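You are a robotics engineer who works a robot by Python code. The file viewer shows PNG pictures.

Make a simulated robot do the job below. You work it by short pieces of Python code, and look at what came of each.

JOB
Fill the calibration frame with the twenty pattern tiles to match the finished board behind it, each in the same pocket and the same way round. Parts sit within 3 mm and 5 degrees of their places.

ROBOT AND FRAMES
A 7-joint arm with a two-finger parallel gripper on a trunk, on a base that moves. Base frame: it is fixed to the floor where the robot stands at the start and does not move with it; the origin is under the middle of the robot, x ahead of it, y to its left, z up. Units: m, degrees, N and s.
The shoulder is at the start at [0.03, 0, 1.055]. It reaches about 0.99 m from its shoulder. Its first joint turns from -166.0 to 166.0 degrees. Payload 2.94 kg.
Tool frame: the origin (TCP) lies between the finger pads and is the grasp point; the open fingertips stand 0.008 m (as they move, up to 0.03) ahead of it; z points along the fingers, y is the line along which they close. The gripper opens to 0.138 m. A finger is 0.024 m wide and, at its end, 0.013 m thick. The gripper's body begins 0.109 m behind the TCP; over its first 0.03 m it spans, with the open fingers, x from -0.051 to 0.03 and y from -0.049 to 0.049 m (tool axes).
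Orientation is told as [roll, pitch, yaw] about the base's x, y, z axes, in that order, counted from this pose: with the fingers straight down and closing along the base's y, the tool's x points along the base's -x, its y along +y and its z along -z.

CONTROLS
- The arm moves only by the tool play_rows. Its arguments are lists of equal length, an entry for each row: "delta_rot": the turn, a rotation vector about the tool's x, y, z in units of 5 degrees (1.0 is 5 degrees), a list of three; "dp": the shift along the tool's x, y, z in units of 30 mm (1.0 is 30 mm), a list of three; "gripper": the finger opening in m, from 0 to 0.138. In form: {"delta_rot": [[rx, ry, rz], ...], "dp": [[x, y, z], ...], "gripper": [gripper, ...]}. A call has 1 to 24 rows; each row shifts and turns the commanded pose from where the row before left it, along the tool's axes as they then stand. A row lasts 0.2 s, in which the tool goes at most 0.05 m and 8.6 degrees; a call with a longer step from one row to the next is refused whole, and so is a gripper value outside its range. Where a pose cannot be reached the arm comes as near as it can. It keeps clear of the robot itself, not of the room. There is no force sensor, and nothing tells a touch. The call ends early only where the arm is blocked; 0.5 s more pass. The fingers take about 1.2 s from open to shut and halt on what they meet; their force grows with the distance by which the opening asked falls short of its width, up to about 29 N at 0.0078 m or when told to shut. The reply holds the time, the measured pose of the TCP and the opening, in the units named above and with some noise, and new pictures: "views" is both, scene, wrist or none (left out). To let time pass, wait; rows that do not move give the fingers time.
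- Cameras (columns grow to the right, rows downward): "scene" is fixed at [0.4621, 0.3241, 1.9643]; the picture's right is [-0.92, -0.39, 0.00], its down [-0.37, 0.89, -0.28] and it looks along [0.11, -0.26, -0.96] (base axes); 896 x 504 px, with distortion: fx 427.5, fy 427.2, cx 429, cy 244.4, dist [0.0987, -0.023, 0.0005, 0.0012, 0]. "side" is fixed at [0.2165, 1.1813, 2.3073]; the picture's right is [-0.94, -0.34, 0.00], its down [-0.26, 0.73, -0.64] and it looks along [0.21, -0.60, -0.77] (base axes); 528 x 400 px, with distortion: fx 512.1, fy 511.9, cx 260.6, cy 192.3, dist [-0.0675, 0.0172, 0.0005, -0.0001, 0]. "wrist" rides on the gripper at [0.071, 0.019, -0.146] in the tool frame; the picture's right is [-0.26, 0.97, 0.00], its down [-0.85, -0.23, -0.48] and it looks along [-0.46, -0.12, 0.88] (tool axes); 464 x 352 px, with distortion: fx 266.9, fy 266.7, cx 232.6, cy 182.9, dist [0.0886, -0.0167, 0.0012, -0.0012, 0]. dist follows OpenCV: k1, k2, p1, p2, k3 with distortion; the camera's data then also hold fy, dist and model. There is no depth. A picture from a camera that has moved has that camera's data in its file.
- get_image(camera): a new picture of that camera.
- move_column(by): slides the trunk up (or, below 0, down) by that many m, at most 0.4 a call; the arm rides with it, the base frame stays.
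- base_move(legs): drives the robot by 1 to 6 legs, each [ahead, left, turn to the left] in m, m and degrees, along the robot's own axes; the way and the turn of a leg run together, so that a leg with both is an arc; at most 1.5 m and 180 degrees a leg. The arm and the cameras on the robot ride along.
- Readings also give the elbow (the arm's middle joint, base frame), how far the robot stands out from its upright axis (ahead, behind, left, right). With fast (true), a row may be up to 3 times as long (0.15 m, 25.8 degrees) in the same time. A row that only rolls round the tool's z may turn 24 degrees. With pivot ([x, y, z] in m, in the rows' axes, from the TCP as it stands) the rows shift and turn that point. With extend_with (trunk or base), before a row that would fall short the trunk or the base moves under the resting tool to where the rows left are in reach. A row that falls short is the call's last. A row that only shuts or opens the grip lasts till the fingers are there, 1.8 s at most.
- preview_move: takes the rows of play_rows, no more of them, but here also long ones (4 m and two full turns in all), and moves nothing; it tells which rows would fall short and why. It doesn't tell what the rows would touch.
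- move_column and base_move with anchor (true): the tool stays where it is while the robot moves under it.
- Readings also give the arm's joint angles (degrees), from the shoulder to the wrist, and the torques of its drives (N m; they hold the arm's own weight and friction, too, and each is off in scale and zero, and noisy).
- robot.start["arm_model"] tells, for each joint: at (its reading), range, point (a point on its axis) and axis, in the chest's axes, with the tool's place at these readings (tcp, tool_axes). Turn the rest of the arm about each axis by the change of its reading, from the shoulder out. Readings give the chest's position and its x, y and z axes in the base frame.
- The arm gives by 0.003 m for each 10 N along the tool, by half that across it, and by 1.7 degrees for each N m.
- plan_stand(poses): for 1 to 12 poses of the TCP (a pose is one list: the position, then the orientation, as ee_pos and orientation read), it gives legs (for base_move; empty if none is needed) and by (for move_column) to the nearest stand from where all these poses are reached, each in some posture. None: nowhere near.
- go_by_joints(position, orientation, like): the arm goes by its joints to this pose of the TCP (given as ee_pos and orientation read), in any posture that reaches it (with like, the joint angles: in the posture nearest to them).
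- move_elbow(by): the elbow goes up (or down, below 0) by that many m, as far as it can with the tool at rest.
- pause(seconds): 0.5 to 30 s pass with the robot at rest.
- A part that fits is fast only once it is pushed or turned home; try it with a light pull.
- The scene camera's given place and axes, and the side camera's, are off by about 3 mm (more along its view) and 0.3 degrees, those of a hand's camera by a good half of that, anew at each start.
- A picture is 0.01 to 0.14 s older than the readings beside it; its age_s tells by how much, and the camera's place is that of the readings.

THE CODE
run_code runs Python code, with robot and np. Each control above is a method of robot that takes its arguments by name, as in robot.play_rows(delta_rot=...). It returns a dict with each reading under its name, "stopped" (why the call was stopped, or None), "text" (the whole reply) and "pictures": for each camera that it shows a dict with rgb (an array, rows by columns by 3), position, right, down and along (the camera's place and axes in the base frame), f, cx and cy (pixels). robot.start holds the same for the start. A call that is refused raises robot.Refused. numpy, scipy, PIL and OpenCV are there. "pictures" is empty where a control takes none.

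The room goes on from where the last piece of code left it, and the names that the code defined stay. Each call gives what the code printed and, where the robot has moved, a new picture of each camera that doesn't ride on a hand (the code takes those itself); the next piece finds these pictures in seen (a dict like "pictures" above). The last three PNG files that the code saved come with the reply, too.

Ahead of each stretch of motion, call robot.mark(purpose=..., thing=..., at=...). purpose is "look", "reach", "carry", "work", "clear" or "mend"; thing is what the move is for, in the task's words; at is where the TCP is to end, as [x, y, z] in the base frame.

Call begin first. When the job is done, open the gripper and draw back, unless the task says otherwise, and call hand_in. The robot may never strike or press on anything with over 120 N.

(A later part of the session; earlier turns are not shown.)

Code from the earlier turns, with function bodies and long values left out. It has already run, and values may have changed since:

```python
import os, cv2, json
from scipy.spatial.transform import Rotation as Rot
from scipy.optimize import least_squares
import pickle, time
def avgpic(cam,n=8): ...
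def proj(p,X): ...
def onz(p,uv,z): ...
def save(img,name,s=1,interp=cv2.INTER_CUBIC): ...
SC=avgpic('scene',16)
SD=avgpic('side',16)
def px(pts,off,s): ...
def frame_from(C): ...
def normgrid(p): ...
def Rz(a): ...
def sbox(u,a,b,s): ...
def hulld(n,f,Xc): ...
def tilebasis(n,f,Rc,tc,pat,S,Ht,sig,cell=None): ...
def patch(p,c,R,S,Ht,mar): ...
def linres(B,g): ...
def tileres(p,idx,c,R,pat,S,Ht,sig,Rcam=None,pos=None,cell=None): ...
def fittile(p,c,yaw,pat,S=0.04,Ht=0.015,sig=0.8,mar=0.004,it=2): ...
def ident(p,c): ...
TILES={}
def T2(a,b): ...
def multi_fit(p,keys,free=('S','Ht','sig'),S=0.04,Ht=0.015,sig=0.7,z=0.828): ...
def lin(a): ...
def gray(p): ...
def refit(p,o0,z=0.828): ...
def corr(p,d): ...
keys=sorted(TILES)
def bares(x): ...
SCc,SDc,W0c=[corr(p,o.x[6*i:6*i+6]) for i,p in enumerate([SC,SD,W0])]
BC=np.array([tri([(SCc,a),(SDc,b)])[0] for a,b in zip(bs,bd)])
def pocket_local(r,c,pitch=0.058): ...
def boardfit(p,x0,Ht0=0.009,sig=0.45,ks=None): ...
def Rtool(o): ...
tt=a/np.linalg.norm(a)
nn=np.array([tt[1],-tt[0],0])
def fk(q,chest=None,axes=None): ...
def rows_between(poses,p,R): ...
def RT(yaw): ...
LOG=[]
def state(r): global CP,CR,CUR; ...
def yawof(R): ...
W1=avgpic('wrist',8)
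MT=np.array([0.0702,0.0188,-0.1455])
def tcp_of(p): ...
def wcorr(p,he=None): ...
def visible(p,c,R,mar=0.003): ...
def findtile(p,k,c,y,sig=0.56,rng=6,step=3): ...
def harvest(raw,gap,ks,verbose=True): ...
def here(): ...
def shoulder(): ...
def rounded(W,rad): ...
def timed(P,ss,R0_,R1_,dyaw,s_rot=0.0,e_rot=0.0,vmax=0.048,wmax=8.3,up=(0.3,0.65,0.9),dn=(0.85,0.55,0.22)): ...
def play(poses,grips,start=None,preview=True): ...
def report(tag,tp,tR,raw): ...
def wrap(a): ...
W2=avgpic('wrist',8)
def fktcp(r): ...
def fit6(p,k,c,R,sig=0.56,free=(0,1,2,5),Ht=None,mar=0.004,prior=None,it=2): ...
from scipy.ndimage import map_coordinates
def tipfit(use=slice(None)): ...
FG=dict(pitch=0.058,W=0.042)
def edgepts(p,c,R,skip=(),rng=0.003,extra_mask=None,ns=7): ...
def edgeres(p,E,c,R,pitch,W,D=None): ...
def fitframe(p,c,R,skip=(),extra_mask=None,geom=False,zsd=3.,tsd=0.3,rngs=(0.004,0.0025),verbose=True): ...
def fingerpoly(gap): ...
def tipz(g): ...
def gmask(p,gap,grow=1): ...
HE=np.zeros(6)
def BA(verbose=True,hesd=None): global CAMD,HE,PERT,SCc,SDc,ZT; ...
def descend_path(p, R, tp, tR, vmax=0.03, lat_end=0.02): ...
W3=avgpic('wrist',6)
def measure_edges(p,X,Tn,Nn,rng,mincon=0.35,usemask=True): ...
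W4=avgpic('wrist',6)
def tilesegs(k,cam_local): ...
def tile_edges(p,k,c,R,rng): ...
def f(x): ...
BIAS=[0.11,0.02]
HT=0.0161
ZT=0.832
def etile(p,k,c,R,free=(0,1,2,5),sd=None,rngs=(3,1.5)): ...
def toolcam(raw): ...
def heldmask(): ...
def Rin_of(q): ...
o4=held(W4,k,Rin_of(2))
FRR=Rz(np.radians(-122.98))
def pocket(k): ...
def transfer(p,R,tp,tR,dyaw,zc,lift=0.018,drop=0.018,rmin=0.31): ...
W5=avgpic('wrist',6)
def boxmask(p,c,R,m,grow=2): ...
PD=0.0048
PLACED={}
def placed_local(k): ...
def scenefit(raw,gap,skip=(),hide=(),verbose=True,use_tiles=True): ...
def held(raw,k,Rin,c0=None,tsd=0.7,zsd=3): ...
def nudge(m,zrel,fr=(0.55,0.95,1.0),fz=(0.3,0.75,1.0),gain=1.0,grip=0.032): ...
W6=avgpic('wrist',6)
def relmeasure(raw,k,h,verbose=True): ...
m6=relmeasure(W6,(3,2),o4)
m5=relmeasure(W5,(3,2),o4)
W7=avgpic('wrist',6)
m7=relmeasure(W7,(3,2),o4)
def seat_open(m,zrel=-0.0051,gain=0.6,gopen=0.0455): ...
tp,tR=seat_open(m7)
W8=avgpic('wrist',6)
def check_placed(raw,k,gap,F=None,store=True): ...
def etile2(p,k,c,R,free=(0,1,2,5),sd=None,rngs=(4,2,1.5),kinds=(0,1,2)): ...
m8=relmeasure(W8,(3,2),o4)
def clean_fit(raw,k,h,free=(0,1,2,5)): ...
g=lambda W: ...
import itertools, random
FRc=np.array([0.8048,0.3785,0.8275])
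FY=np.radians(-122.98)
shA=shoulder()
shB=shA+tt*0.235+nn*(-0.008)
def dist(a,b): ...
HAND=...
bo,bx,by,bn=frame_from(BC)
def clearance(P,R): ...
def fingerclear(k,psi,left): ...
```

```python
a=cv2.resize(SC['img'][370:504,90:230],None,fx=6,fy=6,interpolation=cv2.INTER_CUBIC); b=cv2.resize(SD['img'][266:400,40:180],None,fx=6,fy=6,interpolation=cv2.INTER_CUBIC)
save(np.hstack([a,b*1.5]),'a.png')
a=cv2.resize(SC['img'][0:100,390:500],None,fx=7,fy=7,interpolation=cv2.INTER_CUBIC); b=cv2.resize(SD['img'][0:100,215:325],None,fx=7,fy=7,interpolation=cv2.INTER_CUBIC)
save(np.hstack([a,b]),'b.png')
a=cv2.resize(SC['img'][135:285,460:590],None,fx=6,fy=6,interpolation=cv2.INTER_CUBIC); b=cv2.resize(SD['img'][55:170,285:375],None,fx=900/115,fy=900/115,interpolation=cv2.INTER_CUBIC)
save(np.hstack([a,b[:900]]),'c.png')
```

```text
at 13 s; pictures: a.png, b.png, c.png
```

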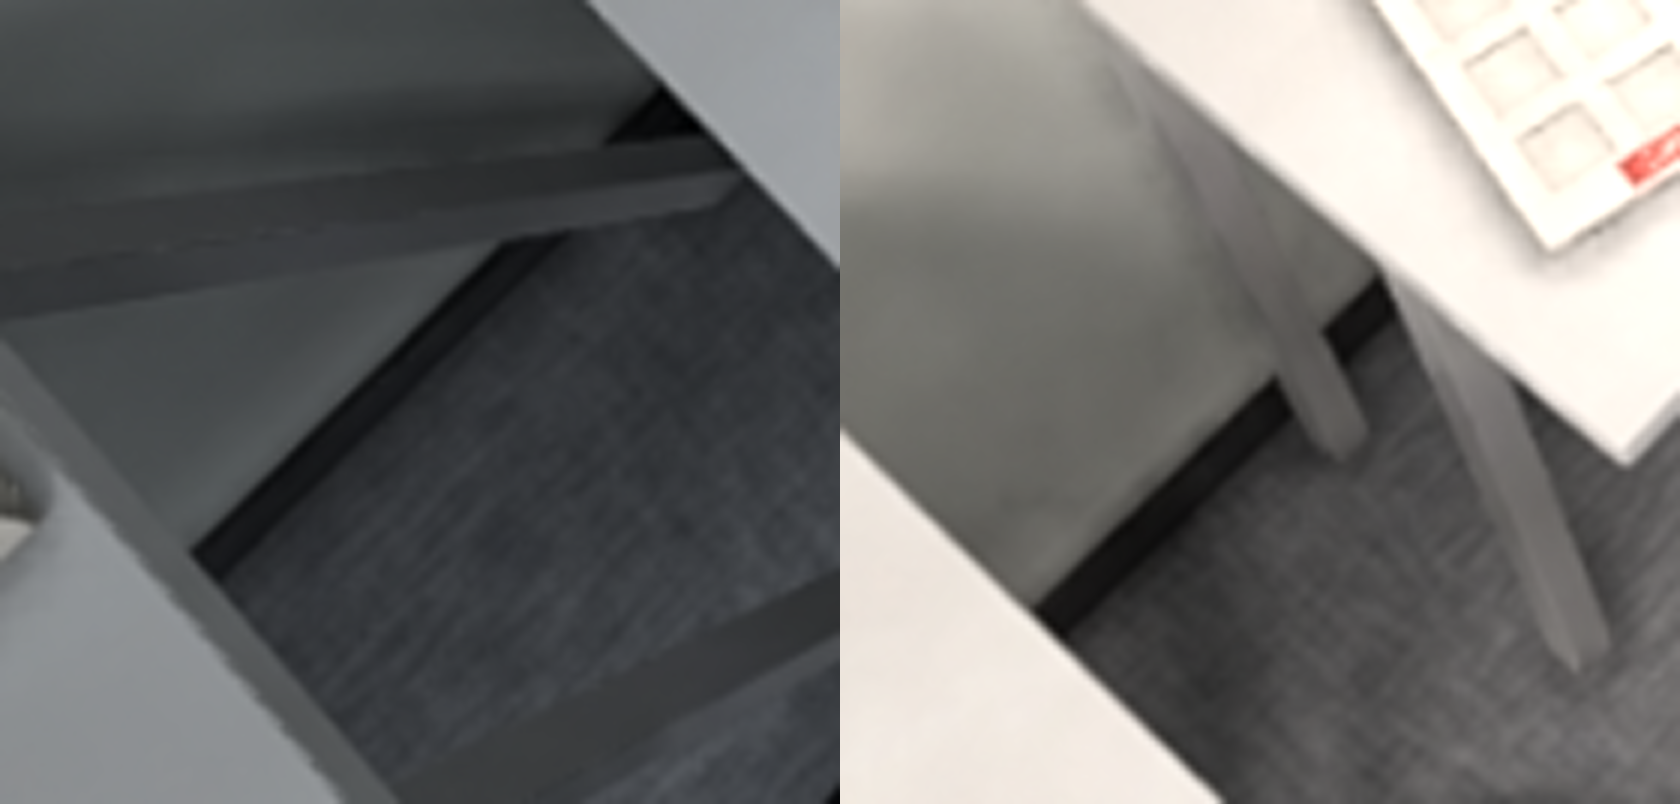

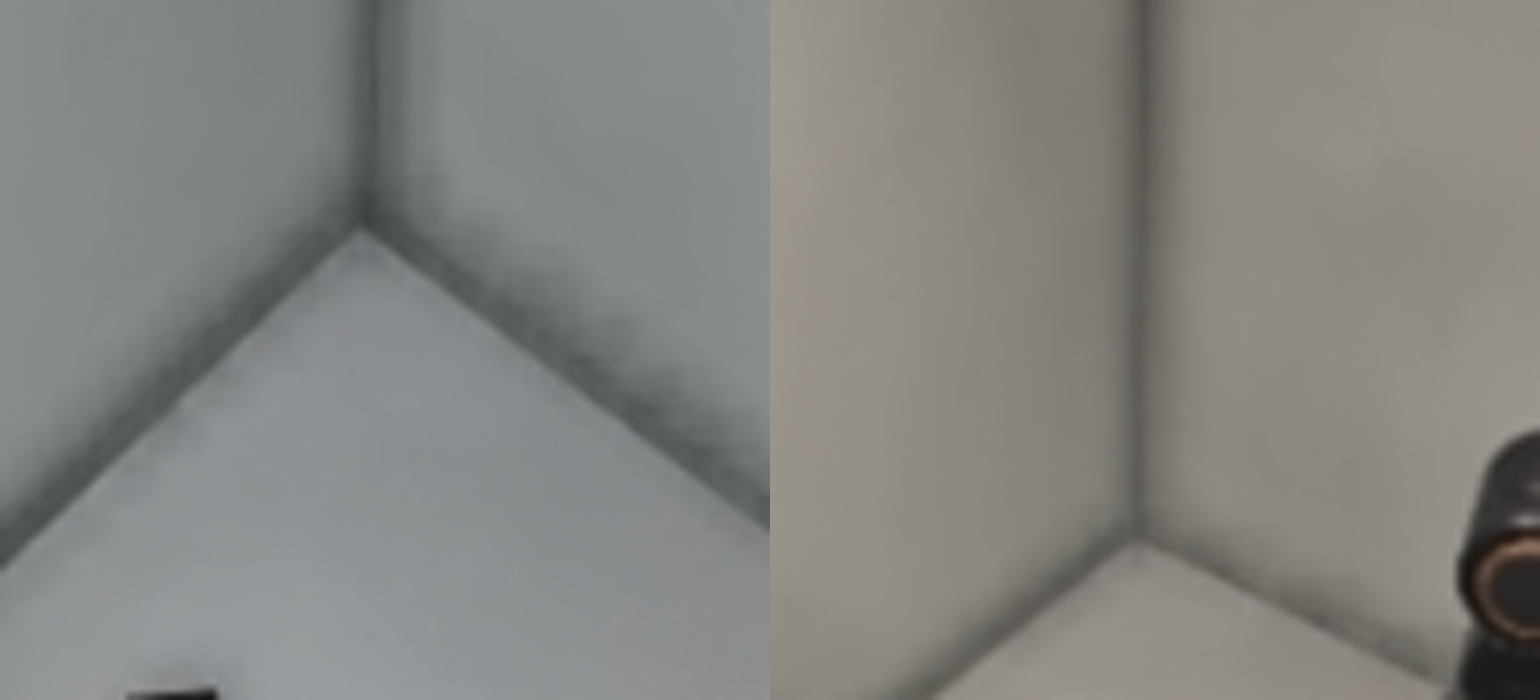

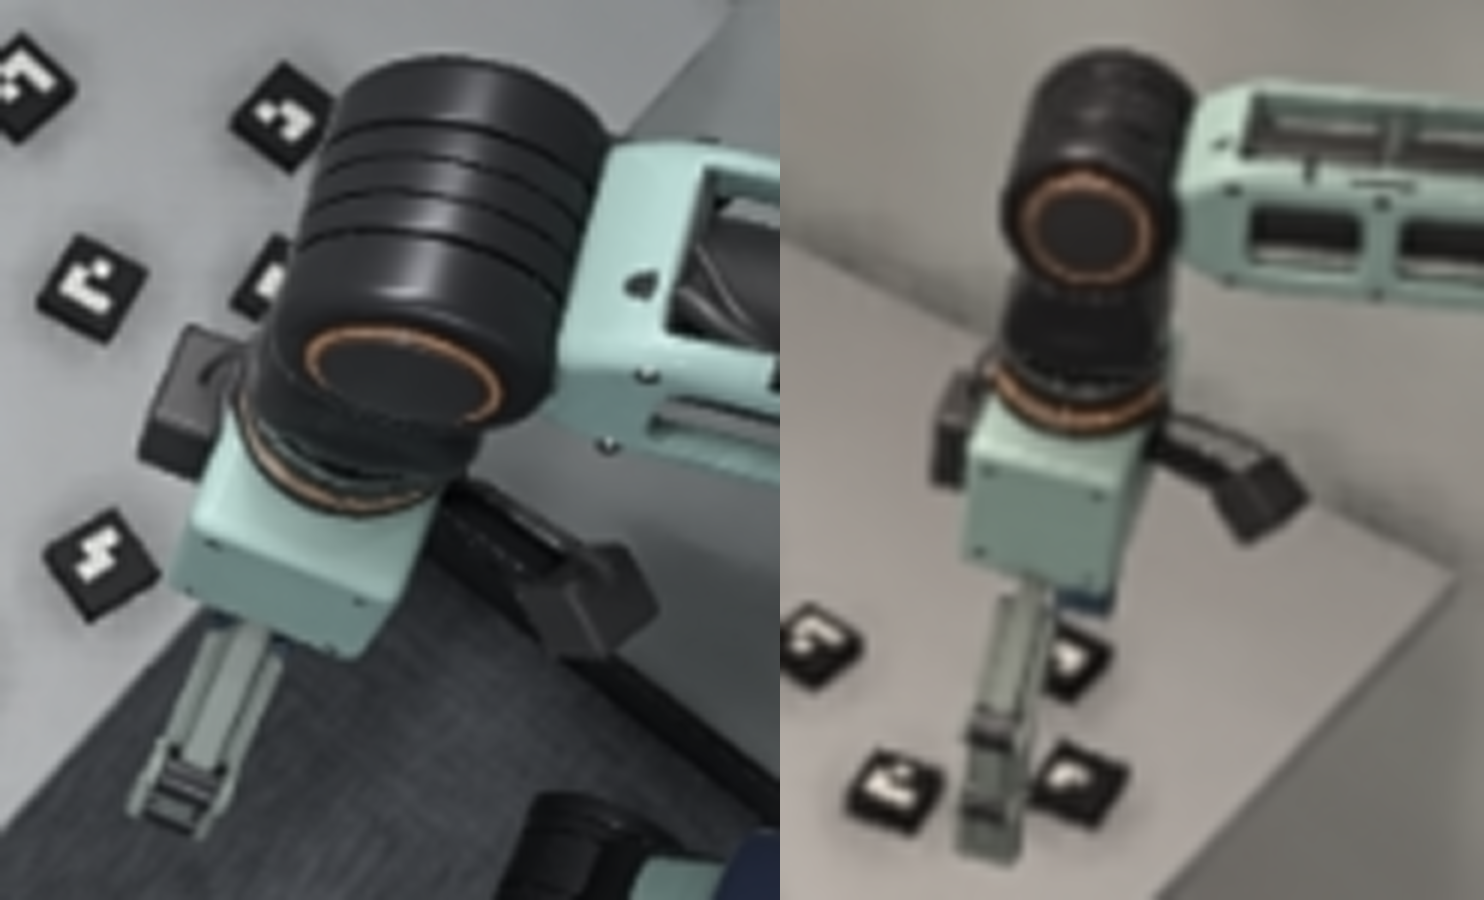

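```python
a=px([(192,550),(500,242),(660,92)],(90,370),6); b=px([(195,607),(440,378),(540,278)],(40,266),6)
for z in (0.06,0.08,0.1): print(z,(onz(SCc,a,z)@nn).round(3),(onz(SDc,b,z)@nn).round(3))
print('skirting foot',(onz(SCc,px([(220,580),(570,235)],(90,370),6),0)@nn).round(3),(onz(SDc,px([(228,637),(455,415)],(40,266),6),0)@nn).round(3))
print('table back',(onz(SCc,px([(360,228),(0,568)],(390,0),7),0.816)@nn).round(3), TILES[(3,4)][0]@nn)
HAND=[((x,y,z),0.004) for x in(-0.027,0.027) for y in(-0.046,0.046) for z in(-0.11,-0.17)]+[((-0.048,y,z),0.004) for y in(-0.023,0.023) for z in(-0.11,-0.16)]+[((0,0,-0.2),0.04),((0,0,-0.272),0.05),((0.05,0.013,-0.17),0.02),((0.078,0.021,-0.16),0.028)]+[((x,y,z),0.004) for x in(-0.012,0.012) for y in(-0.056,0.056) for z in(-0.01,-0.045,-0.08)]
WALL=1.01
def clearance(P,R):
    m=1
    for c,r_ in HAND:
        X=P+R@np.array(c); d=X-bo; l=np.array([d@bx,d@by,d@bn]); e=np.abs(l)-[0.157,0.133,0.016]
        db=np.linalg.norm(np.maximum(e,0))
        e2=np.array([abs(X@tt-bo@tt)-0.157,max(0.90-X@nn,0),X[2]-1.0]); dp_=np.linalg.norm(np.maximum(e2,0))
        m=min(m,db-r_,dp_-r_,WALL-X@nn-r_,X@tt+0.36-r_)
    return m
rest=[k for k in keys if k!=(3,2)]
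CL={(k,q):min(clearance(np.r_[TILES[k][0][:2],z],RT(TILES[k][1]-q*np.pi/2)) for z in(0.853,0.89,0.92)) for k in rest for q in range(4)}
print([(k,[round(float(CL[k,q]),3) for q in range(4)]) for k in [(3,4),(1,3),(2,3),(0,4),(0,3)]])
FCL={(k,q,j):fingerclear(k,TILES[k][1]-q*np.pi/2,[j]) for k in rest for q in range(4) for j in rest if j!=k}
def az(p,sh): d=p-sh; return np.degrees(np.arctan2(d[1],d[0]))
okA=[k for k in rest if 0.29<dist(TILES[k][0],shA)<0.68 and dist(pocket(k),shA)<0.65]; print(okA)
def evalplan(order,nA,detail=False):
    # order[:nA] picked at the first stand; the last of them is carried during the side step
    best={57.0:(0,[])}; placed={(3,2)}; left=set(order)
    for i,k in enumerate(order):
        shp=shA if i<nA else shB; shq=shA if i<nA-1 else shB
        if not(0.285<dist(TILES[k][0],shp)<0.68 and dist(pocket(k),shq)<0.66): return (1e9,None) if detail else 1e9
        left.discard(k); new={}
        for q in range(4):
            if CL[k,q]<(0.005 if k==(3,4) else 0.03): continue
            pen=0
            fc=min([FCL[k,q,j] for j in left]+[1]); pen+=0 if fc>0.012 else 200
            nb=[(k[0],k[1]-1),(k[0],k[1]+1)] if q%2 else [(k[0]-1,k[1]),(k[0]+1,k[1])]
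            pen+=25*sum(j in placed for j in nb)
            if k==(3,4): pen-=CL[k,q]*5000
            p1=np.degrees(wrap(TILES[k][1]-q*np.pi/2)); p2=np.degrees(wrap(FY-q*np.pi/2))
            for a in (p1-360,p1,p1+360):
                if abs(az(TILES[k][0],shp)+12-a)>135: continue
                for b in (p2-360,p2,p2+360):
                    if abs(az(pocket(k),shq)+15-b)>135 or abs(b-a)>175: continue
                    for pb,(c,pl) in best.items():
                        if abs(a-pb)>170: continue
                        cc=c+pen+abs(a-pb)+abs(b-a); bb=round(b,1)
                        if bb not in new or cc<new[bb][0]: new[bb]=(cc,pl+[(k,q,round(a,1),bb)])
        if not new: return (1e9,None) if detail else 1e9
        best=new; placed.add(k)
    c,pl=min(best.values(),key=lambda t:t[0]); return (c,pl) if detail else c
```

```text
0.06 [1.015 1.017 1.013] [1.011 1.006 1.008]
0.08 [1.008 1.01  1.006] [1.    0.995 0.997]
0.1 [1.001 1.003 0.998] [0.989 0.984 0.987]
skirting foot [1.008 1.006] [1.004 1.004]
table back [0.999 1.002] 0.9361203423578319
[((3, 4), [0.009, -0.017, -0.005, 0.017]), ((1, 3), [0.032, 0.057, 0.072, 0.073]), ((2, 3), [0.046, 0.048, 0.027, 0.004]), ((0, 4), [0.09, 0.085, 0.038, 0.085]), ((0, 3), [0.07, 0.051, 0.046, 0.051])]
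[(0, 3), (1, 2), (1, 3), (1, 4), (2, 2), (2, 4), (3, 3), (3, 4)]
at 13 s; pictures: none, as the robot has not moved
```

```python
random.seed(1); t0=time.time(); res=[]
for trial in range(2):
    A=[(3,3),(2,4),(1,4),(3,4),(0,3),(1,3)]; order=A+[k for k in rest if k not in A]; nA=len(A); c=evalplan(order,nA); bestp=(c,list(order),nA); it=0; t1=time.time()
    while time.time()-t1<22:
        T=60*(1-(time.time()-t1)/22)+2; o2=list(order); n2=nA; u=random.random(); i,j=random.sample(range(19),2)
        if u<0.4: o2[i],o2[j]=o2[j],o2[i]
        else:
            o2.insert(j,o2.pop(i)); n2=nA-(i<nA)+(j<nA-(i<nA)) if random.random()<0.7 else nA
        if n2<3 or o2[0]==(3,4): continue
        c2=evalplan(o2,n2); it+=1
        if c2<c or random.random()<np.exp(min(0,(c-c2)/T)): order,nA,c=o2,n2,c2
        if c<bestp[0]: bestp=(c,list(order),nA)
    res.append(bestp); print(it,bestp[0],bestp[2])
c,order,nA=min(res,key=lambda t:t[0]); c,PLAN=evalplan(order,nA,True); print(nA)
for p_ in PLAN: print(p_)
```

```text
71290 1000000000.0 6
73743 1000000000.0 6
6
Traceback (most recent call last):
  File "code31", line 16, in <module>
    for p_ in PLAN: print(p_)
              ^^^^
TypeError: 'NoneType' object is not iterable
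at 13 s; pictures: none, as the robot has not moved
```

```python
def evalplan(order,nA,detail=False):
    best={57.0:(0,[])}; placed={(3,2)}; left=set(order)
    for i,k in enumerate(order):
        shp=shA if i<nA else shB; shq=shA if i<nA-1 else shB
        if not(0.285<dist(TILES[k][0],shp)<0.68 and dist(pocket(k),shq)<0.66): return (1e9,k) if detail else 1e9
        left.discard(k); new={}; a1=az(TILES[k][0],shp)+12; a2=az(pocket(k),shq)+12
        for q in range(4):
            if CL[k,q]<(0.015 if k==(3,4) else 0.03): continue
            fc=min([FCL[k,q,j] for j in left]+[1]); pen=0 if fc>0.012 else 200
            nb=[(k[0],k[1]-1),(k[0],k[1]+1)] if q%2 else [(k[0]-1,k[1]),(k[0]+1,k[1])]
            pen+=25*sum(j in placed for j in nb)
            p1=np.degrees(wrap(TILES[k][1]-q*np.pi/2)); p2=np.degrees(wrap(FY-q*np.pi/2))
            for a in (p1-360,p1,p1+360):
                if abs(a1-a)>158: continue
                for b in (p2-360,p2,p2+360):
                    if abs(a2-b)>158 or abs(b-a)>175: continue
                    pj=5*(max(0,abs(a1-a)-125)+max(0,abs(a2-b)-125))
                    for pb,(c,pl) in best.items():
                        if abs(a-pb)>170: continue
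                        cc=c+pen+pj+abs(a-pb)+abs(b-a); bb=round(b,1)
                        if bb not in new or cc<new[bb][0]: new[bb]=(cc,pl+[(k,q,round(float(a),1),float(bb))])
        if not new: return (1e9,('ang',k)) if detail else 1e9
        best=new; placed.add(k)
    c,pl=min(best.values(),key=lambda t:t[0]); return (c,pl) if detail else c
A=[(3,3),(2,4),(1,4),(3,4),(0,3),(1,3)]; order0=A+[k for k in rest if k not in A]; print(evalplan(order0,6,True))
random.seed(1); res=[]
for trial in range(2):
    order=list(order0); nA=6; c=evalplan(order,nA); bestp=(c,list(order),nA); it=0; t1=time.time()
    while time.time()-t1<25:
        T=40*(1-(time.time()-t1)/25)+2; o2=list(order); n2=nA; u=random.random(); i,j=random.sample(range(19),2)
        if u<0.4: o2[i],o2[j]=o2[j],o2[i]
        else:
            o2.insert(j,o2.pop(i)); n2=nA-(i<nA)+(j<nA-(i<nA)) if random.random()<0.7 else nA
        if n2<3 or o2[0]==(3,4): continue
        c2=evalplan(o2,n2); it+=1
        if c2>=1e9 and c<1e9: continue
        if c2<c or random.random()<np.exp(min(0,(c-c2)/T)): order,nA,c=o2,n2,c2
        if c<bestp[0]: bestp=(c,list(order),nA)
    res.append(bestp); print(it,bestp[0],bestp[2])
c,order,nA=min(res,key=lambda t:t[0]); c,PLAN=evalplan(order,nA,True); print(nA)
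for p_ in PLAN: print(p_)
```

```text
(1000000000.0, ('ang', (3, 0)))
17730 2903.483028478586 7
12699 2934.093322378064 5
7
((1, 4), 2, 5.2, 57.0)
((1, 3), 2, 28.9, 57.0)
((3, 4), 3, 35.3, -33.0)
((0, 3), 1, -2.3, 147.0)
((2, 4), 3, 109.4, -33.0)
((1, 2), 2, -9.6, 57.0)
((3, 0), 3, 92.9, -33.0)
((2, 2), 3, -3.8, -33.0)
((2, 1), 2, -18.3, 57.0)
((1, 0), 3, 82.6, -33.0)
((1, 1), 2, -5.2, 57.0)
((2, 3), 0, 27.0, -123.0)
((0, 0), 2, -110.9, 57.0)
((3, 1), 3, 65.1, -33.0)
((0, 2), 2, -76.1, 57.0)
((0, 4), 3, 85.3, -33.0)
((0, 1), 2, -34.7, 57.0)
((3, 3), 3, 79.0, -33.0)
((2, 0), 1, 4.8, 147.0)
at 13 s; pictures: none, as the robot has not moved
```

```python
ZG=0.8535; GO=0.058; GC=0.032; GR=0.045; OFF=np.zeros(3); SM=[]; REC={}
def name(k): return f'pattern tile for row {k[0]+1}, column {k[1]+1}'
def snap(n=3):
    p=avgpic('wrist',n); gray(p); return p
def play_split(poses,grips,start):
    if len(poses)<=24: return play(poses,grips,start)
    n=len(poses)-5; play(poses[:n],grips[:n],start); return play(poses[n:],grips[n:],poses[n-1])
def pathcheck(poses,lim=0.012):
    m=min(clearance(P,R) for P,R in poses)
    if m<lim: raise RuntimeError(f'clearance {m:.3f} '+str([round(clearance(P,R),3) for P,R in poses]))
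    return m
PSI=57.0
def reach(i,zc=0.915,dry=False,via=None):
    global PSI
    k,q,a,b=PLAN[i]; c,y=TILES[k]; p,R=here(); tR=RT(y-q*np.pi/2); tp=np.r_[c[:2]+OFF[:2],ZG+OFF[2]]
    dy=np.radians(a-PSI); dy+=wrap(yawof(tR)-yawof(R)-dy)
    poses=transfer(p,R,tp,tR,dy,zc,lift=0.014,drop=0.02) if via is None else via(p,R,tp,tR,dy)
    grips=[GR if (j==0 or poses[j-1][0][2]-p[2]<0.012) and j<3 else GO for j in range(len(poses))]
    m=pathcheck(poses)
    if dry: print(len(poses),m,np.array([np.r_[P,np.degrees(yawof(Q)),clearance(P,Q),dist(P,shoulder())] for P,Q in poses]).round(3)); return
    robot.mark(purpose='reach',thing=name(k),at=[float(v) for v in tp])
    play_split(poses,grips,(p,R)); PSI=a
    W=snap(); report(f'{k} at tile ({len(poses)} rows, clear {m:.3f})',tp,tR,W)
    qq=toolcam(W); qq['mask']=gmask(W,GO,0)
    cs=np.array([[a_,b_,0.0225] for a_ in(-0.03,0.03) for b_ in(-0.025,0.025)]); cv2.fillConvexPoly(qq['mask'],cv2.convexHull(np.round(proj(qq,cs)).astype(np.int32)),1)
    o_=etile2(qq,k,np.array([0,0.0007,0.0225]),Rin_of(q),free=(0,1,2,5),rngs=(7,4,2,1.5)); print('  tile in hand',(o_['c']*1e3).round(2),'yaw',o_['x'][5].round(2),o_['n'],round(o_['mad'],3))
    REC[k]=dict(pre=o_,Wpre=W,tp=tp); 
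    if o_['mad']>0.15 or abs(o_['c'][0])>0.005 or abs(o_['c'][1])>0.006 or not 0.0198<o_['c'][2]<0.0252: raise RuntimeError('check the grasp')
def grasp(i):
    k,q,a,b=PLAN[i]
    r=robot.play_rows(delta_rot=[[0,0,0]],dp=[[0,0,0]],gripper=[GC]); state(r)
    W=snap(4); c0=REC[k]['pre']['c'].copy(); c0[1]=0.0007; h=held(W,k,Rin_of(q),c0); print('  gap',r['finger_gap']); REC[k].update(h=h,Wh=W)
    if not 0.037<r['finger_gap']<0.0415 or h['mad']>0.15: raise RuntimeError('check the grip')
reach(0,dry=True); reach(0); grasp(0)
save(REC[(1,4)]['Wh']['img'],'a.png',2)
```

```text
16 0.07603845037537686 [[ 0.731  0.423  0.875 56.982  0.294  0.604]
 [ 0.731  0.408  0.899 54.865  0.287  0.594]
 [ 0.73   0.367  0.911 51.046  0.257  0.566]
 [ 0.729  0.32   0.915 46.894  0.226  0.537]
 [ 0.728  0.273  0.915 42.743  0.197  0.51 ]
 [ 0.727  0.225  0.915 38.591  0.175  0.487]
 [ 0.725  0.178  0.915 34.44   0.163  0.467]
 [ 0.724  0.13   0.915 30.289  0.152  0.451]
 [ 0.723  0.083  0.915 26.137  0.141  0.44 ]
 [ 0.722  0.036  0.915 21.986  0.131  0.434]
 [ 0.721 -0.012  0.915 17.835  0.121  0.433]
 [ 0.72  -0.059  0.914 13.683  0.11   0.437]
 [ 0.718 -0.106  0.907  9.532  0.097  0.446]
 [ 0.718 -0.139  0.886  6.003  0.089  0.455]
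 [ 0.718 -0.142  0.863  5.201  0.08   0.456]
 [ 0.718 -0.142  0.854  5.201  0.076  0.456]]
(1, 4) at tile (16 rows, clear 0.076) t 16.2 err [-2.63  0.41 -3.63] [0.06 0.26 0.02] read-cam [-1.4 -0.  -0.2] gap 0.0577 q [22.3, 29.4, 26.3, 111.2, -18.4, 43.9, -9.1] elb 1.3516 trunk -0.275
  tile in hand [-3.16  1.29 18.01] yaw 0.15 [24, 33, 11] 0.123
Traceback (most recent call last):
  File "code33", line 35, in <module>
    reach(0,dry=True); reach(0); grasp(0)
                       ~~~~~^^^
  File "code33", line 29, in reach
    if o_['mad']>0.15 or abs(o_['c'][0])>0.005 or abs(o_['c'][1])>0.006 or not 0.0198<o_['c'][2]<0.0252: raise RuntimeError('check the grasp')
                                                                                                         ^^^^^^^^^^^^^^^^^^^^^^^^^^^^^^^^^^^^^
RuntimeError: check the grasp
at 16 s; pictures: scene, side
```

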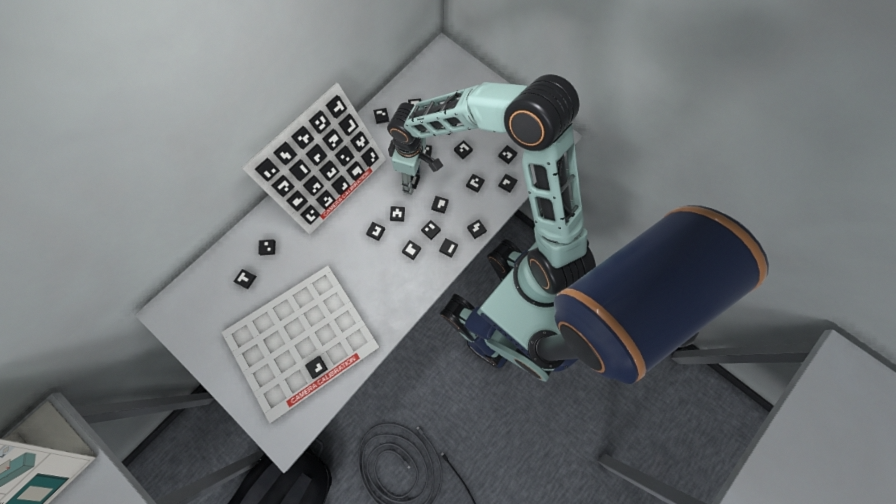

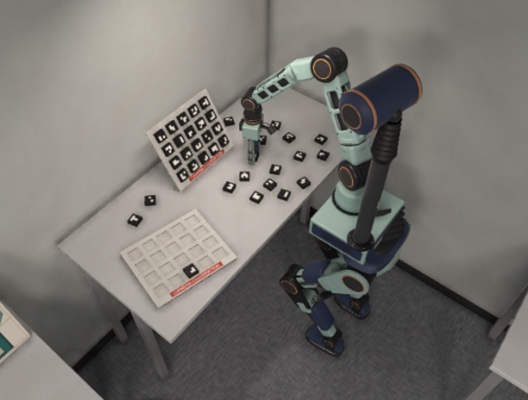

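```python
def Tm(P,R): T=np.eye(4); T[:3,:3]=R; T[:3,3]=P; return T
W9=REC[(1,4)]['Wpre']
hist=[(W1,W2,(2.78,0.42,-0.5),(0.18,0.09,-0.03)),(W2,W3,(-0.38,1.29,1.82),(-0.26,-0.06,0.02)),(W4,W5,(-0.39,-0.64,1.72),(0.34,0.13,0.11)),(W5,W6,(0.76,-2.38,-1.02),(-0.06,-0.01,-0.1)),
      (W6,W7,(-1.78,-0.95,-0.16),(0.1,0.02,0.06)),(W7,W8,(2.03,1.09,1.55),(-0.18,-0.32,-0.11)),(W8,W9,(-2.63,0.41,-3.63),(0.06,0.26,0.02))]
Trel=np.eye(4); CH=[(Trel.copy(),W1,LOG[0])]; li=[1,2,4,5,6,7,8]
for (a,b,e,rv),j in zip(hist,li):
    P,R=tcp_of(b); Tt=Tm(P-np.array(e)/1e3,Rot.from_rotvec(-np.radians(rv)).as_matrix()@R)
    Trel=Trel@np.linalg.inv(Tm(*tcp_of(a)))@Tt; CH.append((Trel.copy(),b,LOG[j]))
P1,R1=tcp_of(W1)
def chres(x,show=False):
    T0=Tm(P1+x[:3]/1e3,Rot.from_rotvec(np.radians(x[3:])).as_matrix()@RT(np.radians(-18.45))); r=[]
    for T,W,L in CH:
        C=T0@T; P,R=tcp_of(W); e1=(P-C[:3,3])*1e3; e2=(L['ee_pos']-C[:3,3])*1e3; rv=np.degrees(Rot.from_matrix(R@C[:3,:3].T).as_rotvec()); rv2=np.degrees(Rot.from_matrix(Rtool(L['orientation'])@C[:3,:3].T).as_rotvec())
        if show: print('cam-cmd',e1.round(1),'read-cmd',e2.round(1),'rot',rv.round(2),rv2.round(2),'cmd tilt',np.degrees(C[:2,2]).round(2),L['joint torques'][:4])
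        r+= [(e1+e2)/2,(rv+rv2)/2/0.2]
    return np.concatenate(r)
chres(np.zeros(6),True); o=least_squares(chres,np.zeros(6),loss='soft_l1'); print(o.x.round(2)); chres(o.x,True)
save(W9['img'],'a.png',2)
```

```text
cam-cmd [0. 0. 0.] read-cmd [-0.   0.2 -0.1] rot [-0.08  0.02  0.03] [0.   0.   0.05] cmd tilt [0. 0.] [-0.78, -10.12, -0.48, -7.58]
cam-cmd [ 2.6  0.1 -0.8] read-cmd [ 1.4 -0.3  2. ] rot [0.1  0.11 0.  ] [0.16 0.18 0.06] cmd tilt [0.03 0.08] [0.23, -11.68, 1.08, -5.55]
cam-cmd [2.1 1.5 1. ] read-cmd [1.6 0.6 0.1] rot [-0.16  0.05  0.02] [-0.19  0.17 -0.08] cmd tilt [ 0.12 -0.1 ] [-0.45, -13.28, 1.29, -5.09]
cam-cmd [1.6 0.9 2. ] read-cmd [1.9 1.  1.2] rot [0.16 0.14 0.13] [0.16 0.15 0.1 ] cmd tilt [0.   0.18] [-0.76, -20.46, 4.34, -6.14]
cam-cmd [ 2.3 -1.5  0.9] read-cmd [ 1.9 -0.   0.5] rot [0.1  0.13 0.03] [ 0.16  0.15 -0.1 ] cmd tilt [0.   0.17] [-0.69, -19.91, 4.26, -5.99]
cam-cmd [ 0.5 -2.4  0.8] read-cmd [1.6 0.  1.7] rot [0.2  0.15 0.09] [ 0.16  0.15 -0.1 ] cmd tilt [0.01 0.17] [-0.66, -20.09, 4.02, -6.02]
cam-cmd [ 2.6 -1.3  2.3] read-cmd [ 2.8 -0.3  2.5] rot [ 0.02 -0.17 -0.02] [ 0.08 -0.16 -0.2 ] cmd tilt [0.01 0.17] [-0.41, -17.15, 3.7, -4.52]
cam-cmd [-0.2 -0.9 -1.6] read-cmd [-1.6 -0.9 -1.7] rot [0.08 0.09 0.  ] [-0.02  0.23 -0.12] cmd tilt [-0.17 -0.02] [-1.01, -14.41, 1.54, -5.09]
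[ 1.35 -0.68  0.14  0.11  0.08 -0.08]
cam-cmd [-1.4  0.7 -0.1] read-cmd [-1.4  0.9 -0.3] rot [-0.19 -0.05  0.11] [-0.11 -0.08  0.13] cmd tilt [-0.08  0.11] [-0.78, -10.12, -0.48, -7.58]
cam-cmd [ 1.2  0.4 -1.4] read-cmd [ 0.  -0.   1.4] rot [-0.01  0.04  0.08] [0.04 0.11 0.14] cmd tilt [-0.05  0.19] [0.23, -11.68, 1.08, -5.55]
cam-cmd [0.8 1.6 0.4] read-cmd [ 0.4  0.8 -0.5] rot [-0.27 -0.02  0.1 ] [-0.31  0.1  -0.01] cmd tilt [0.04 0.01] [-0.45, -13.28, 1.29, -5.09]
cam-cmd [-0.1  1.1  0.9] read-cmd [0.2 1.2 0.1] rot [0.05 0.06 0.21] [0.04 0.07 0.18] cmd tilt [-0.07  0.29] [-0.76, -20.46, 4.34, -6.14]
cam-cmd [ 0.7 -1.3 -0.1] read-cmd [ 0.2  0.2 -0.6] rot [-0.01  0.05  0.11] [ 0.05  0.07 -0.02] cmd tilt [-0.07  0.28] [-0.69, -19.91, 4.26, -5.99]
cam-cmd [-1.1 -2.2 -0.3] read-cmd [-0.1  0.2  0.6] rot [0.09 0.07 0.17] [ 0.05  0.07 -0.03] cmd tilt [-0.07  0.29] [-0.66, -20.09, 4.02, -6.02]
cam-cmd [ 0.9 -1.1  1.2] read-cmd [ 1.1 -0.1  1.4] rot [-0.09 -0.25  0.06] [-0.03 -0.23 -0.12] cmd tilt [-0.07  0.28] [-0.41, -17.15, 3.7, -4.52]
cam-cmd [-1.1 -0.7 -1.5] read-cmd [-2.5 -0.8 -1.7] rot [-0.03  0.01  0.08] [-0.13  0.15 -0.05] cmd tilt [-0.25  0.09] [-1.01, -14.41, 1.54, -5.09]
at 16 s; pictures: a.png
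```

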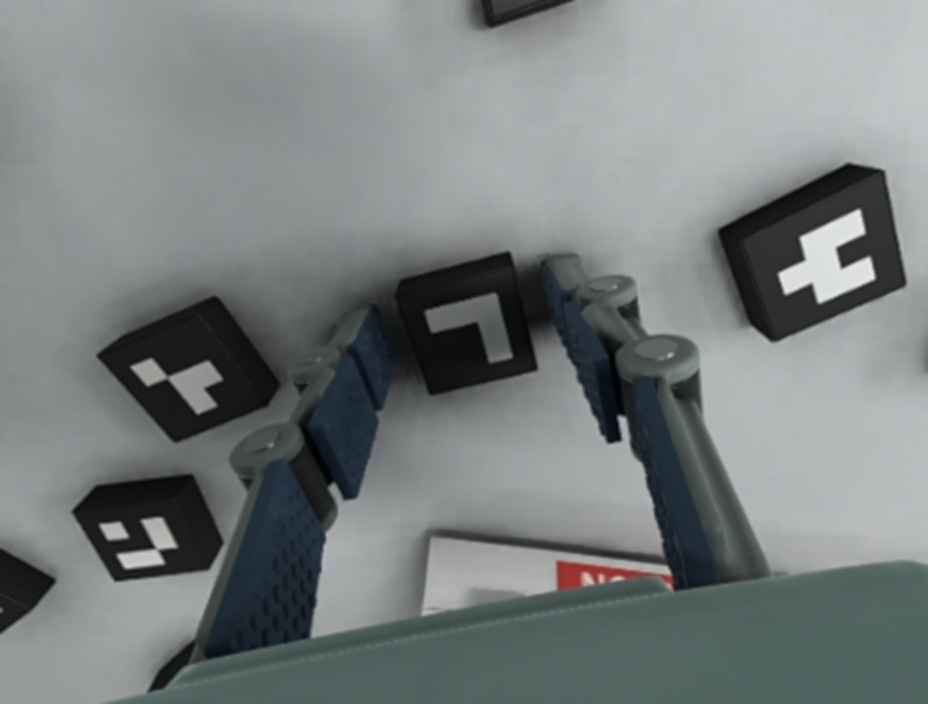

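```python
T0=Tm(P1+o.x[:3]/1e3,Rot.from_rotvec(np.radians(o.x[3:])).as_matrix()@RT(np.radians(-18.45)))
CMD=T0@CH[-1][0]
GP=[]
for j,(T,W,L) in enumerate(CH):
    if j==6: continue
    C=T0@T; GP.append((C[:3,3].copy(),((tcp_of(W)[0]+L['ee_pos'])/2-C[:3,3])*1e3,1.0))
def gp_pred(p):
    if not GP: return np.zeros(3)
    X=np.array([g[0] for g in GP]+[p]); n=len(GP); p0_=X[0]; K=np.zeros((3*n+3,3*n+3))
    S=lambda v:np.array([[0,-v[2],v[1]],[v[2],0,-v[0]],[-v[1],v[0],0]])
    J=np.vstack([np.c_[np.eye(3)*1.5,S(x-p0_)*3.5] for x in X]); K=J@J.T
    D=np.linalg.norm(X[:,None]-X[None],axis=2); K+=np.kron(0.6**2*np.exp(-D**2/2/0.15**2),np.eye(3))
    A=K[:3*n,:3*n]+np.kron(np.diag([(0.7*g[2])**2 for g in GP]),np.eye(3))
    return K[3*n:,:3*n]@np.linalg.solve(A,np.concatenate([g[1] for g in GP]))/1e3
def gp_add(W):
    e=((tcp_of(W)[0]+CP)/2-CMD[:3,3])*1e3; GP.append((CMD[:3,3].copy(),e,1.0)); return e
def play(poses,grips,preview=True):
    global CMD
    dr,dp=rows_between(poses,CMD[:3,3],CMD[:3,:3]); grips=[float(g) for g in grips]
    if preview:
        pv=robot.preview_move(delta_rot=dr,dp=dp,gripper=grips)
        if 'every row is in reach' not in pv['text']: raise RuntimeError(pv['text'])
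    r=robot.play_rows(delta_rot=dr,dp=dp,gripper=grips); state(r); CMD=Tm(*poses[-1])
    if r['stopped'] or 'short' in r['text']: raise RuntimeError('STOPPED '+r['text'])
    return r
def play_split(poses,grips):
    if len(poses)<=24: return play(poses,grips)
    n=len(poses)-4; play(poses[:n],grips[:n]); return play(poses[n:],grips[n:])
def report(tag,raw):
    P,R=tcp_of(raw); print(tag,'t',CUR['clock'],'cam-cmd',((P-CMD[:3,3])*1e3).round(1),'read-cmd',((CP-CMD[:3,3])*1e3).round(1),'rot',np.degrees(Rot.from_matrix(R@CMD[:3,:3].T).as_rotvec()).round(2),'gap',CUR['finger_gap'],'tq',CUR['joint torques'][1],CUR['joint torques'][3],'q',np.round(CUR['joint angles']).astype(int).tolist(),'elb',CUR['elbow'][2])
ZIN=0.0237
def see_tile(k,q,W):
    qq=toolcam(W); qq['mask']=gmask(W,GO,0)
    cs=np.array([[a_,b_,0.0225] for a_ in(-0.03,0.03) for b_ in(-0.025,0.025)]); cv2.fillConvexPoly(qq['mask'],cv2.convexHull(np.round(proj(qq,cs)).astype(np.int32)),1)
    o_=etile2(qq,k,np.array([0,0.0007,ZIN]),Rin_of(q),free=(0,1,2,5),rngs=(7,4,2,1.5)); print('  tile in hand',(o_['c']*1e3).round(2),'yaw',o_['x'][5].round(2),o_['n'],round(o_['mad'],3))
    REC.setdefault(k,{}).update(pre=o_,Wpre=W); return o_
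def adjust(k,q):
    c=REC[k]['pre']['c']; d=CMD[:3,:3]@(c-[0,0.0007,ZIN]); R=RT(yawof(CMD[:3,:3])); P=CMD[:3,3].copy()
    play([(P+d*0.7,R),(P+d,R)],[GO,GO],preview=False); W=snap(); report('  adjusted',W); see_tile(k,q,W)
adjust((1,4),2); grasp(0)
print(gp_pred(pocket((1,4))+[0,0,0.04])*1e3,gp_pred(CMD[:3,3])*1e3)
```

```text
adjusted t 16.9 cam-cmd [ 0.7  0.7 -0.9] read-cmd [-0.9  0.9 -1.1] rot [ 0.19 -0.16  0.17] gap 0.0577 tq -14.69 -5.36 q [22, 29, 27, 111, -18, 44, -9] elb 1.3554
  tile in hand [ 1.56 -0.33 24.22] yaw 0.06 [24, 33, 11] 0.094
  held [ 2.1   0.81 24.06] rot [ 0.07 -0.55 -0.03] n [24, 13, 11] mad 0.063
  gap 0.0401
[ 0.10958789  0.12151463 -0.04546454] [-1.31629161 -0.14744089 -0.95273375]
at 18 s; pictures: scene, side
```

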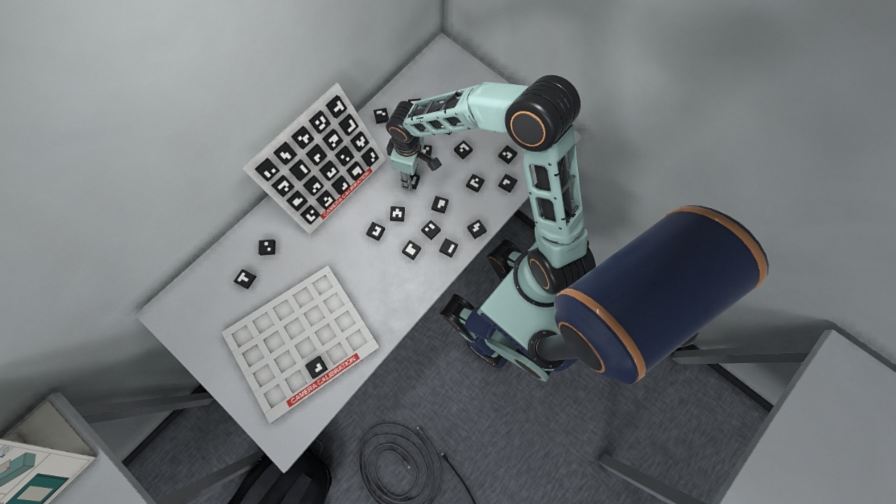

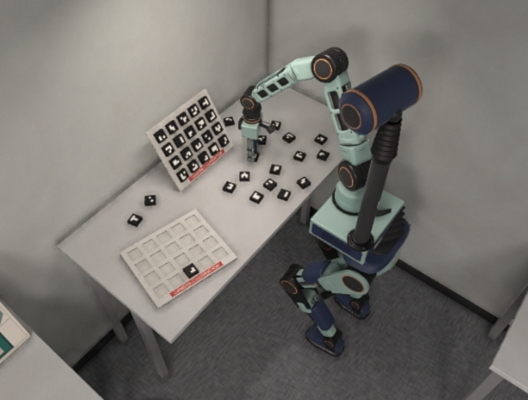

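```python
ZH=0.005
def slipcheck(raw,k,h):
    q=toolcam(raw); q['mask']=None; q0=toolcam(REC[k]['Wh']); q0['mask']=None
    a=etile2(q,k,h['c'],h['R'],free=(0,1,5),kinds=(0,),rngs=(3,1.5)); b=etile2(q0,k,h['c'],h['R'],free=(0,1,5),kinds=(0,),rngs=(3,1.5))
    return (a['x']-b['x'])[[0,1,5]]
def relmeasure(raw,k,h,verbose=True):
    P,R=tcp_of(raw); tc=P+R@h['c']; tR=R@h['R']
    F=scenefit(raw,0.04,skip=[k],hide=[(tc,tR)],verbose=verbose)
    rel=F['R'].T@(tc-tR[:,2]*HT*0.5-np.array([0,0,HT*0.5])-(F['c']+F['R']@pocket_local(*k,FG['pitch']))); rv=np.degrees(Rot.from_matrix(F['R'].T@tR).as_rotvec())
    tru=FRc+FRR@(F['R'].T@(P-F['c'])); sl=slipcheck(raw,k,h)
    print('  REL',(rel*1e3).round(2),'rot',rv.round(2),'slip',sl.round(2),'true-cmd',((tru-CMD[:3,3])*1e3).round(2))
    m=dict(rel=rel,rv=rv,F=F,h=h,P=P,R=R,raw=raw,tru=tru,cmd=CMD.copy(),slip=sl,L=LOG[-1],k=k); SM.append(m); return m
FOFF=np.zeros(3)
def carry(i,zc=0.915,dry=False,via=None):
    global PSI
    k,q,a,b=PLAN[i]; h=REC[k]['h']; p,R=CMD[:3,3].copy(),CMD[:3,:3].copy()
    ain=np.arctan2(*( (Rin_of(q).T@h['R'])[[1,0],0]))
    tR=RT(FY-q*np.pi/2-ain); tp=pocket(k)-tR@np.array([h['c'][0],h['c'][1],0]); tp[2]=FRc[2]+ZH+HT+h['c'][2]; tp=tp-gp_pred(tp)+FOFF
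    dy=np.radians(b-PSI); dy+=wrap(yawof(tR)-yawof(R)-dy)
    poses=transfer(p,R,tp,tR,dy,zc,lift=0.018,drop=0.014) if via is None else via(p,R,tp,tR,dy)
    m=pathcheck(poses)
    if dry: print(len(poses),m,np.array([np.r_[P,np.degrees(yawof(Q)),clearance(P,Q),dist(P,shoulder())] for P,Q in poses]).round(3)); return
    robot.mark(purpose='carry',thing=name(k),at=[float(tp[0]),float(tp[1]),float(tp[2]-0.009)])
    play_split(poses,[GC]*len(poses)); PSI=b
    W=snap(4); report(f'{k} over pocket ({len(poses)} rows)',W); gp_add(W)
    REC[k]['m']=relmeasure(W,k,h); return REC[k]['m']
m=carry(0); save(m['raw']['img'],'a.png',2)
# height of the first tile, from this second viewpoint
def tile_view(F,k,raw):
    w=dict(F['w']); w['mask']=F['base']; c=F['c']+F['R']@(pocket_local(*k,FG['pitch'])+[0,0,HT-PD])
    o_=etile2(w,k,c,F['R'],free=(0,1,5),kinds=(0,)); 
    if o_ is None: return None
    return F['R'].T@(w['position']-F['c']),F['R'].T@(o_['c']-F['c']),o_['n'][0],o_['mad']
def tri_tile(k,views):
    A=np.zeros((3,3)); b=np.zeros(3)
    for cpos,X,n,mad in views:
        d=X-cpos; d/=np.linalg.norm(d); M=np.eye(3)-np.outer(d,d); A+=M; b+=M@cpos
    X=np.linalg.solve(A,b); return X-pocket_local(*k,FG['pitch']),np.sqrt(np.linalg.inv(A)[2,2])
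F8=scenefit(W8,0.0458,skip=[(3,2)],hide=[(pocket((3,2))+[0,0,HT-PD],FRR)]); F8['base']=None
F9=scenefit(m['raw'],0.04,skip=[(1,4)],hide=[(m['P']+m['R']@m['h']['c'],m['R']@m['h']['R'])],use_tiles=False)
vs=[tile_view(F8,(3,2),W8),tile_view(F9,(3,2),m['raw'])]; print(vs)
if vs[1] is not None: print(tri_tile((3,2),vs))
```

```text
(1, 4) over pocket (13 rows) t 21.2 cam-cmd [-1.3 -0.9 -0.7] read-cmd [-0.2 -0.6  0.6] rot [ 0.23 -0.16 -0.05] gap 0.0401 tq -17.9 -5.65 q [-19, 43, 41, 90, -32, 59, -6] elb 1.301
  frame x [-1.62  0.42 -0.32  0.04  0.01 -0.05] sd [0.02 0.03 0.04] rim 143 0.072 tile 21 0.085
  REL [0.8  1.04 4.78] rot [ 0.1  0.8 -0. ] slip [-0.01 -0.01 -0.01] true-cmd [ 0.4  -1.29 -0.26]
  frame x [-0.19 -1.04 -0.12  0.02 -0.05 -0.02] sd [0.03 0.02 0.04] rim 226 0.052 tile 0 0
  frame x [-1.61  0.42 -0.32  0.04  0.   -0.05] sd [0.02 0.03 0.04] rim 143 0.069 tile 0 0
[(array([ 0.07220537, -0.10579531,  0.17892475]), array([-0.00021822, -0.08747579,  0.0112997 ]), 16, 0.13649415860454867), (array([0.18676869, 0.01148392, 0.18891509]), array([-0.00017992, -0.08753676,  0.01129999]), 10, 0.032609549965214396)]
(array([-0.00017465,  0.00024824,  0.01133773]), np.float64(1.9618520170487426))
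at 21 s; pictures: scene, side, a.png
```

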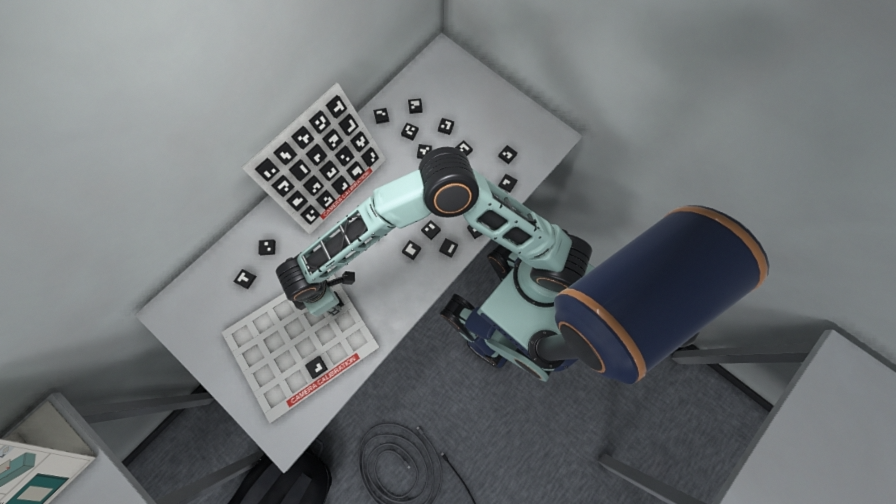

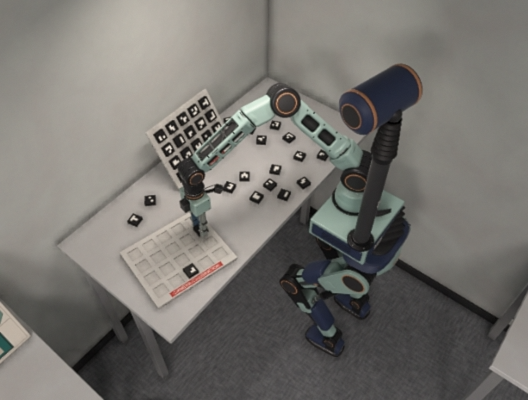

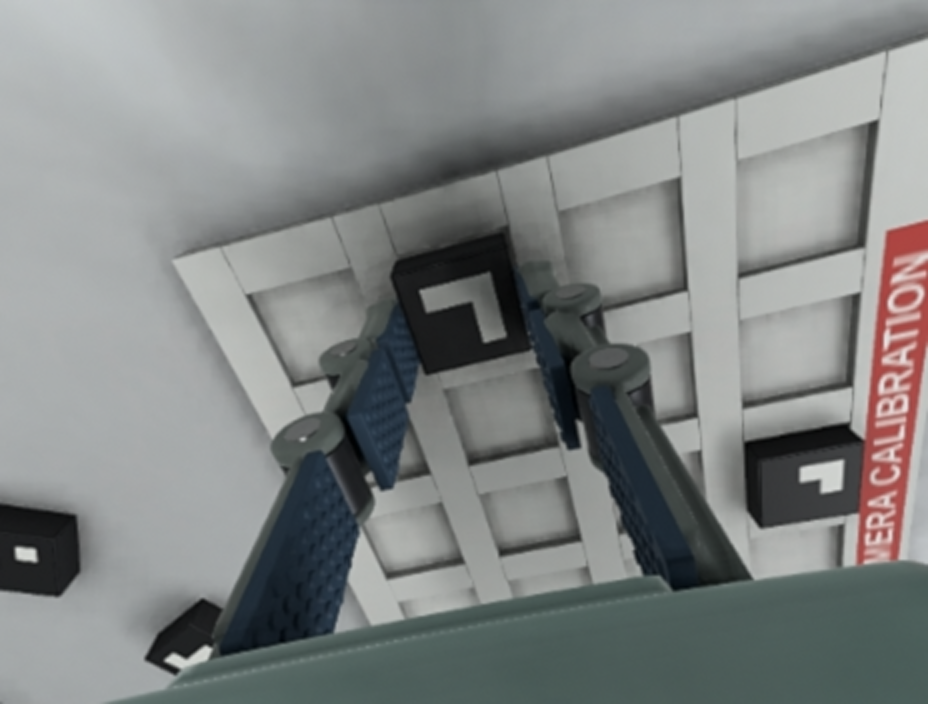

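```python
PLACED[(3,2)]=(-0.00017,0.00025,np.radians(-0.15)); VIEWS={(3,2):vs}
def unbias(h):
    if not h.get('ub'):
        cp=MT+HE[:3]/1e3; h['cb']=h['c'].copy(); h['c']=cp+(h['c']-cp)*(1+0.00075/0.168); h['ub']=True
unbias(REC[(1,4)]['h'])
def enter(i,zrel=-0.0022,gain=1.0,m=None):
    k,q,a,b=PLAN[i]; m=m or REC[k]['m']; P,R=CMD[:3,3].copy(),CMD[:3,:3].copy()
    d=m['F']['R']@np.array([-m['rel'][0]*gain,-m['rel'][1]*gain,0]); dz=zrel-m['rel'][2]; an=-np.radians(m['rv'][2])*(abs(m['rv'][2])>0.3)
    poses=[(P+d*f_+[0,0,dz*z_],Rz(an*f_)@R) for f_,z_ in [(0.8,0.3),(1,0.65),(1,0.9),(1,1.0)]]
    play(poses,[GC]*len(poses),preview=False)
    W=snap(4); report('  entering',W); REC[k]['m']=relmeasure(W,k,REC[k]['h']); return REC[k]['m']
SM.pop(); REC[(1,4)]['m']=relmeasure(m['raw'],(1,4),REC[(1,4)]['h'])
m=enter(0)
```

```text
frame x [-1.61  0.42 -0.32  0.04  0.   -0.05] sd [0.02 0.03 0.04] rim 143 0.069 tile 21 0.066
  REL [0.49 1.12 4.02] rot [0.09 0.8  0.01] slip [-0.01 -0.01  0.  ] true-cmd [ 0.41 -1.29 -0.26]
  entering t 22.6 cam-cmd [-2.4 -0.6 -0.6] read-cmd [-0.9  0.1 -1.3] rot [ 0.26 -0.16 -0.03] gap 0.0401 tq -17.3 -5.93 q [-19, 44, 41, 91, -32, 58, -6] elb 1.2969
  frame x [-3.12  0.68  0.76  0.1  -0.03 -0.01] sd [0.02 0.03 0.04] rim 138 0.055 tile 20 0.09
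  REL [-0.18  0.21 -3.09] rot [ 0.09  0.76 -0.02] slip [-0.02 -0.01  0.01] true-cmd [ 0.7  -1.23 -1.16]
at 23 s; pictures: scene, side
```

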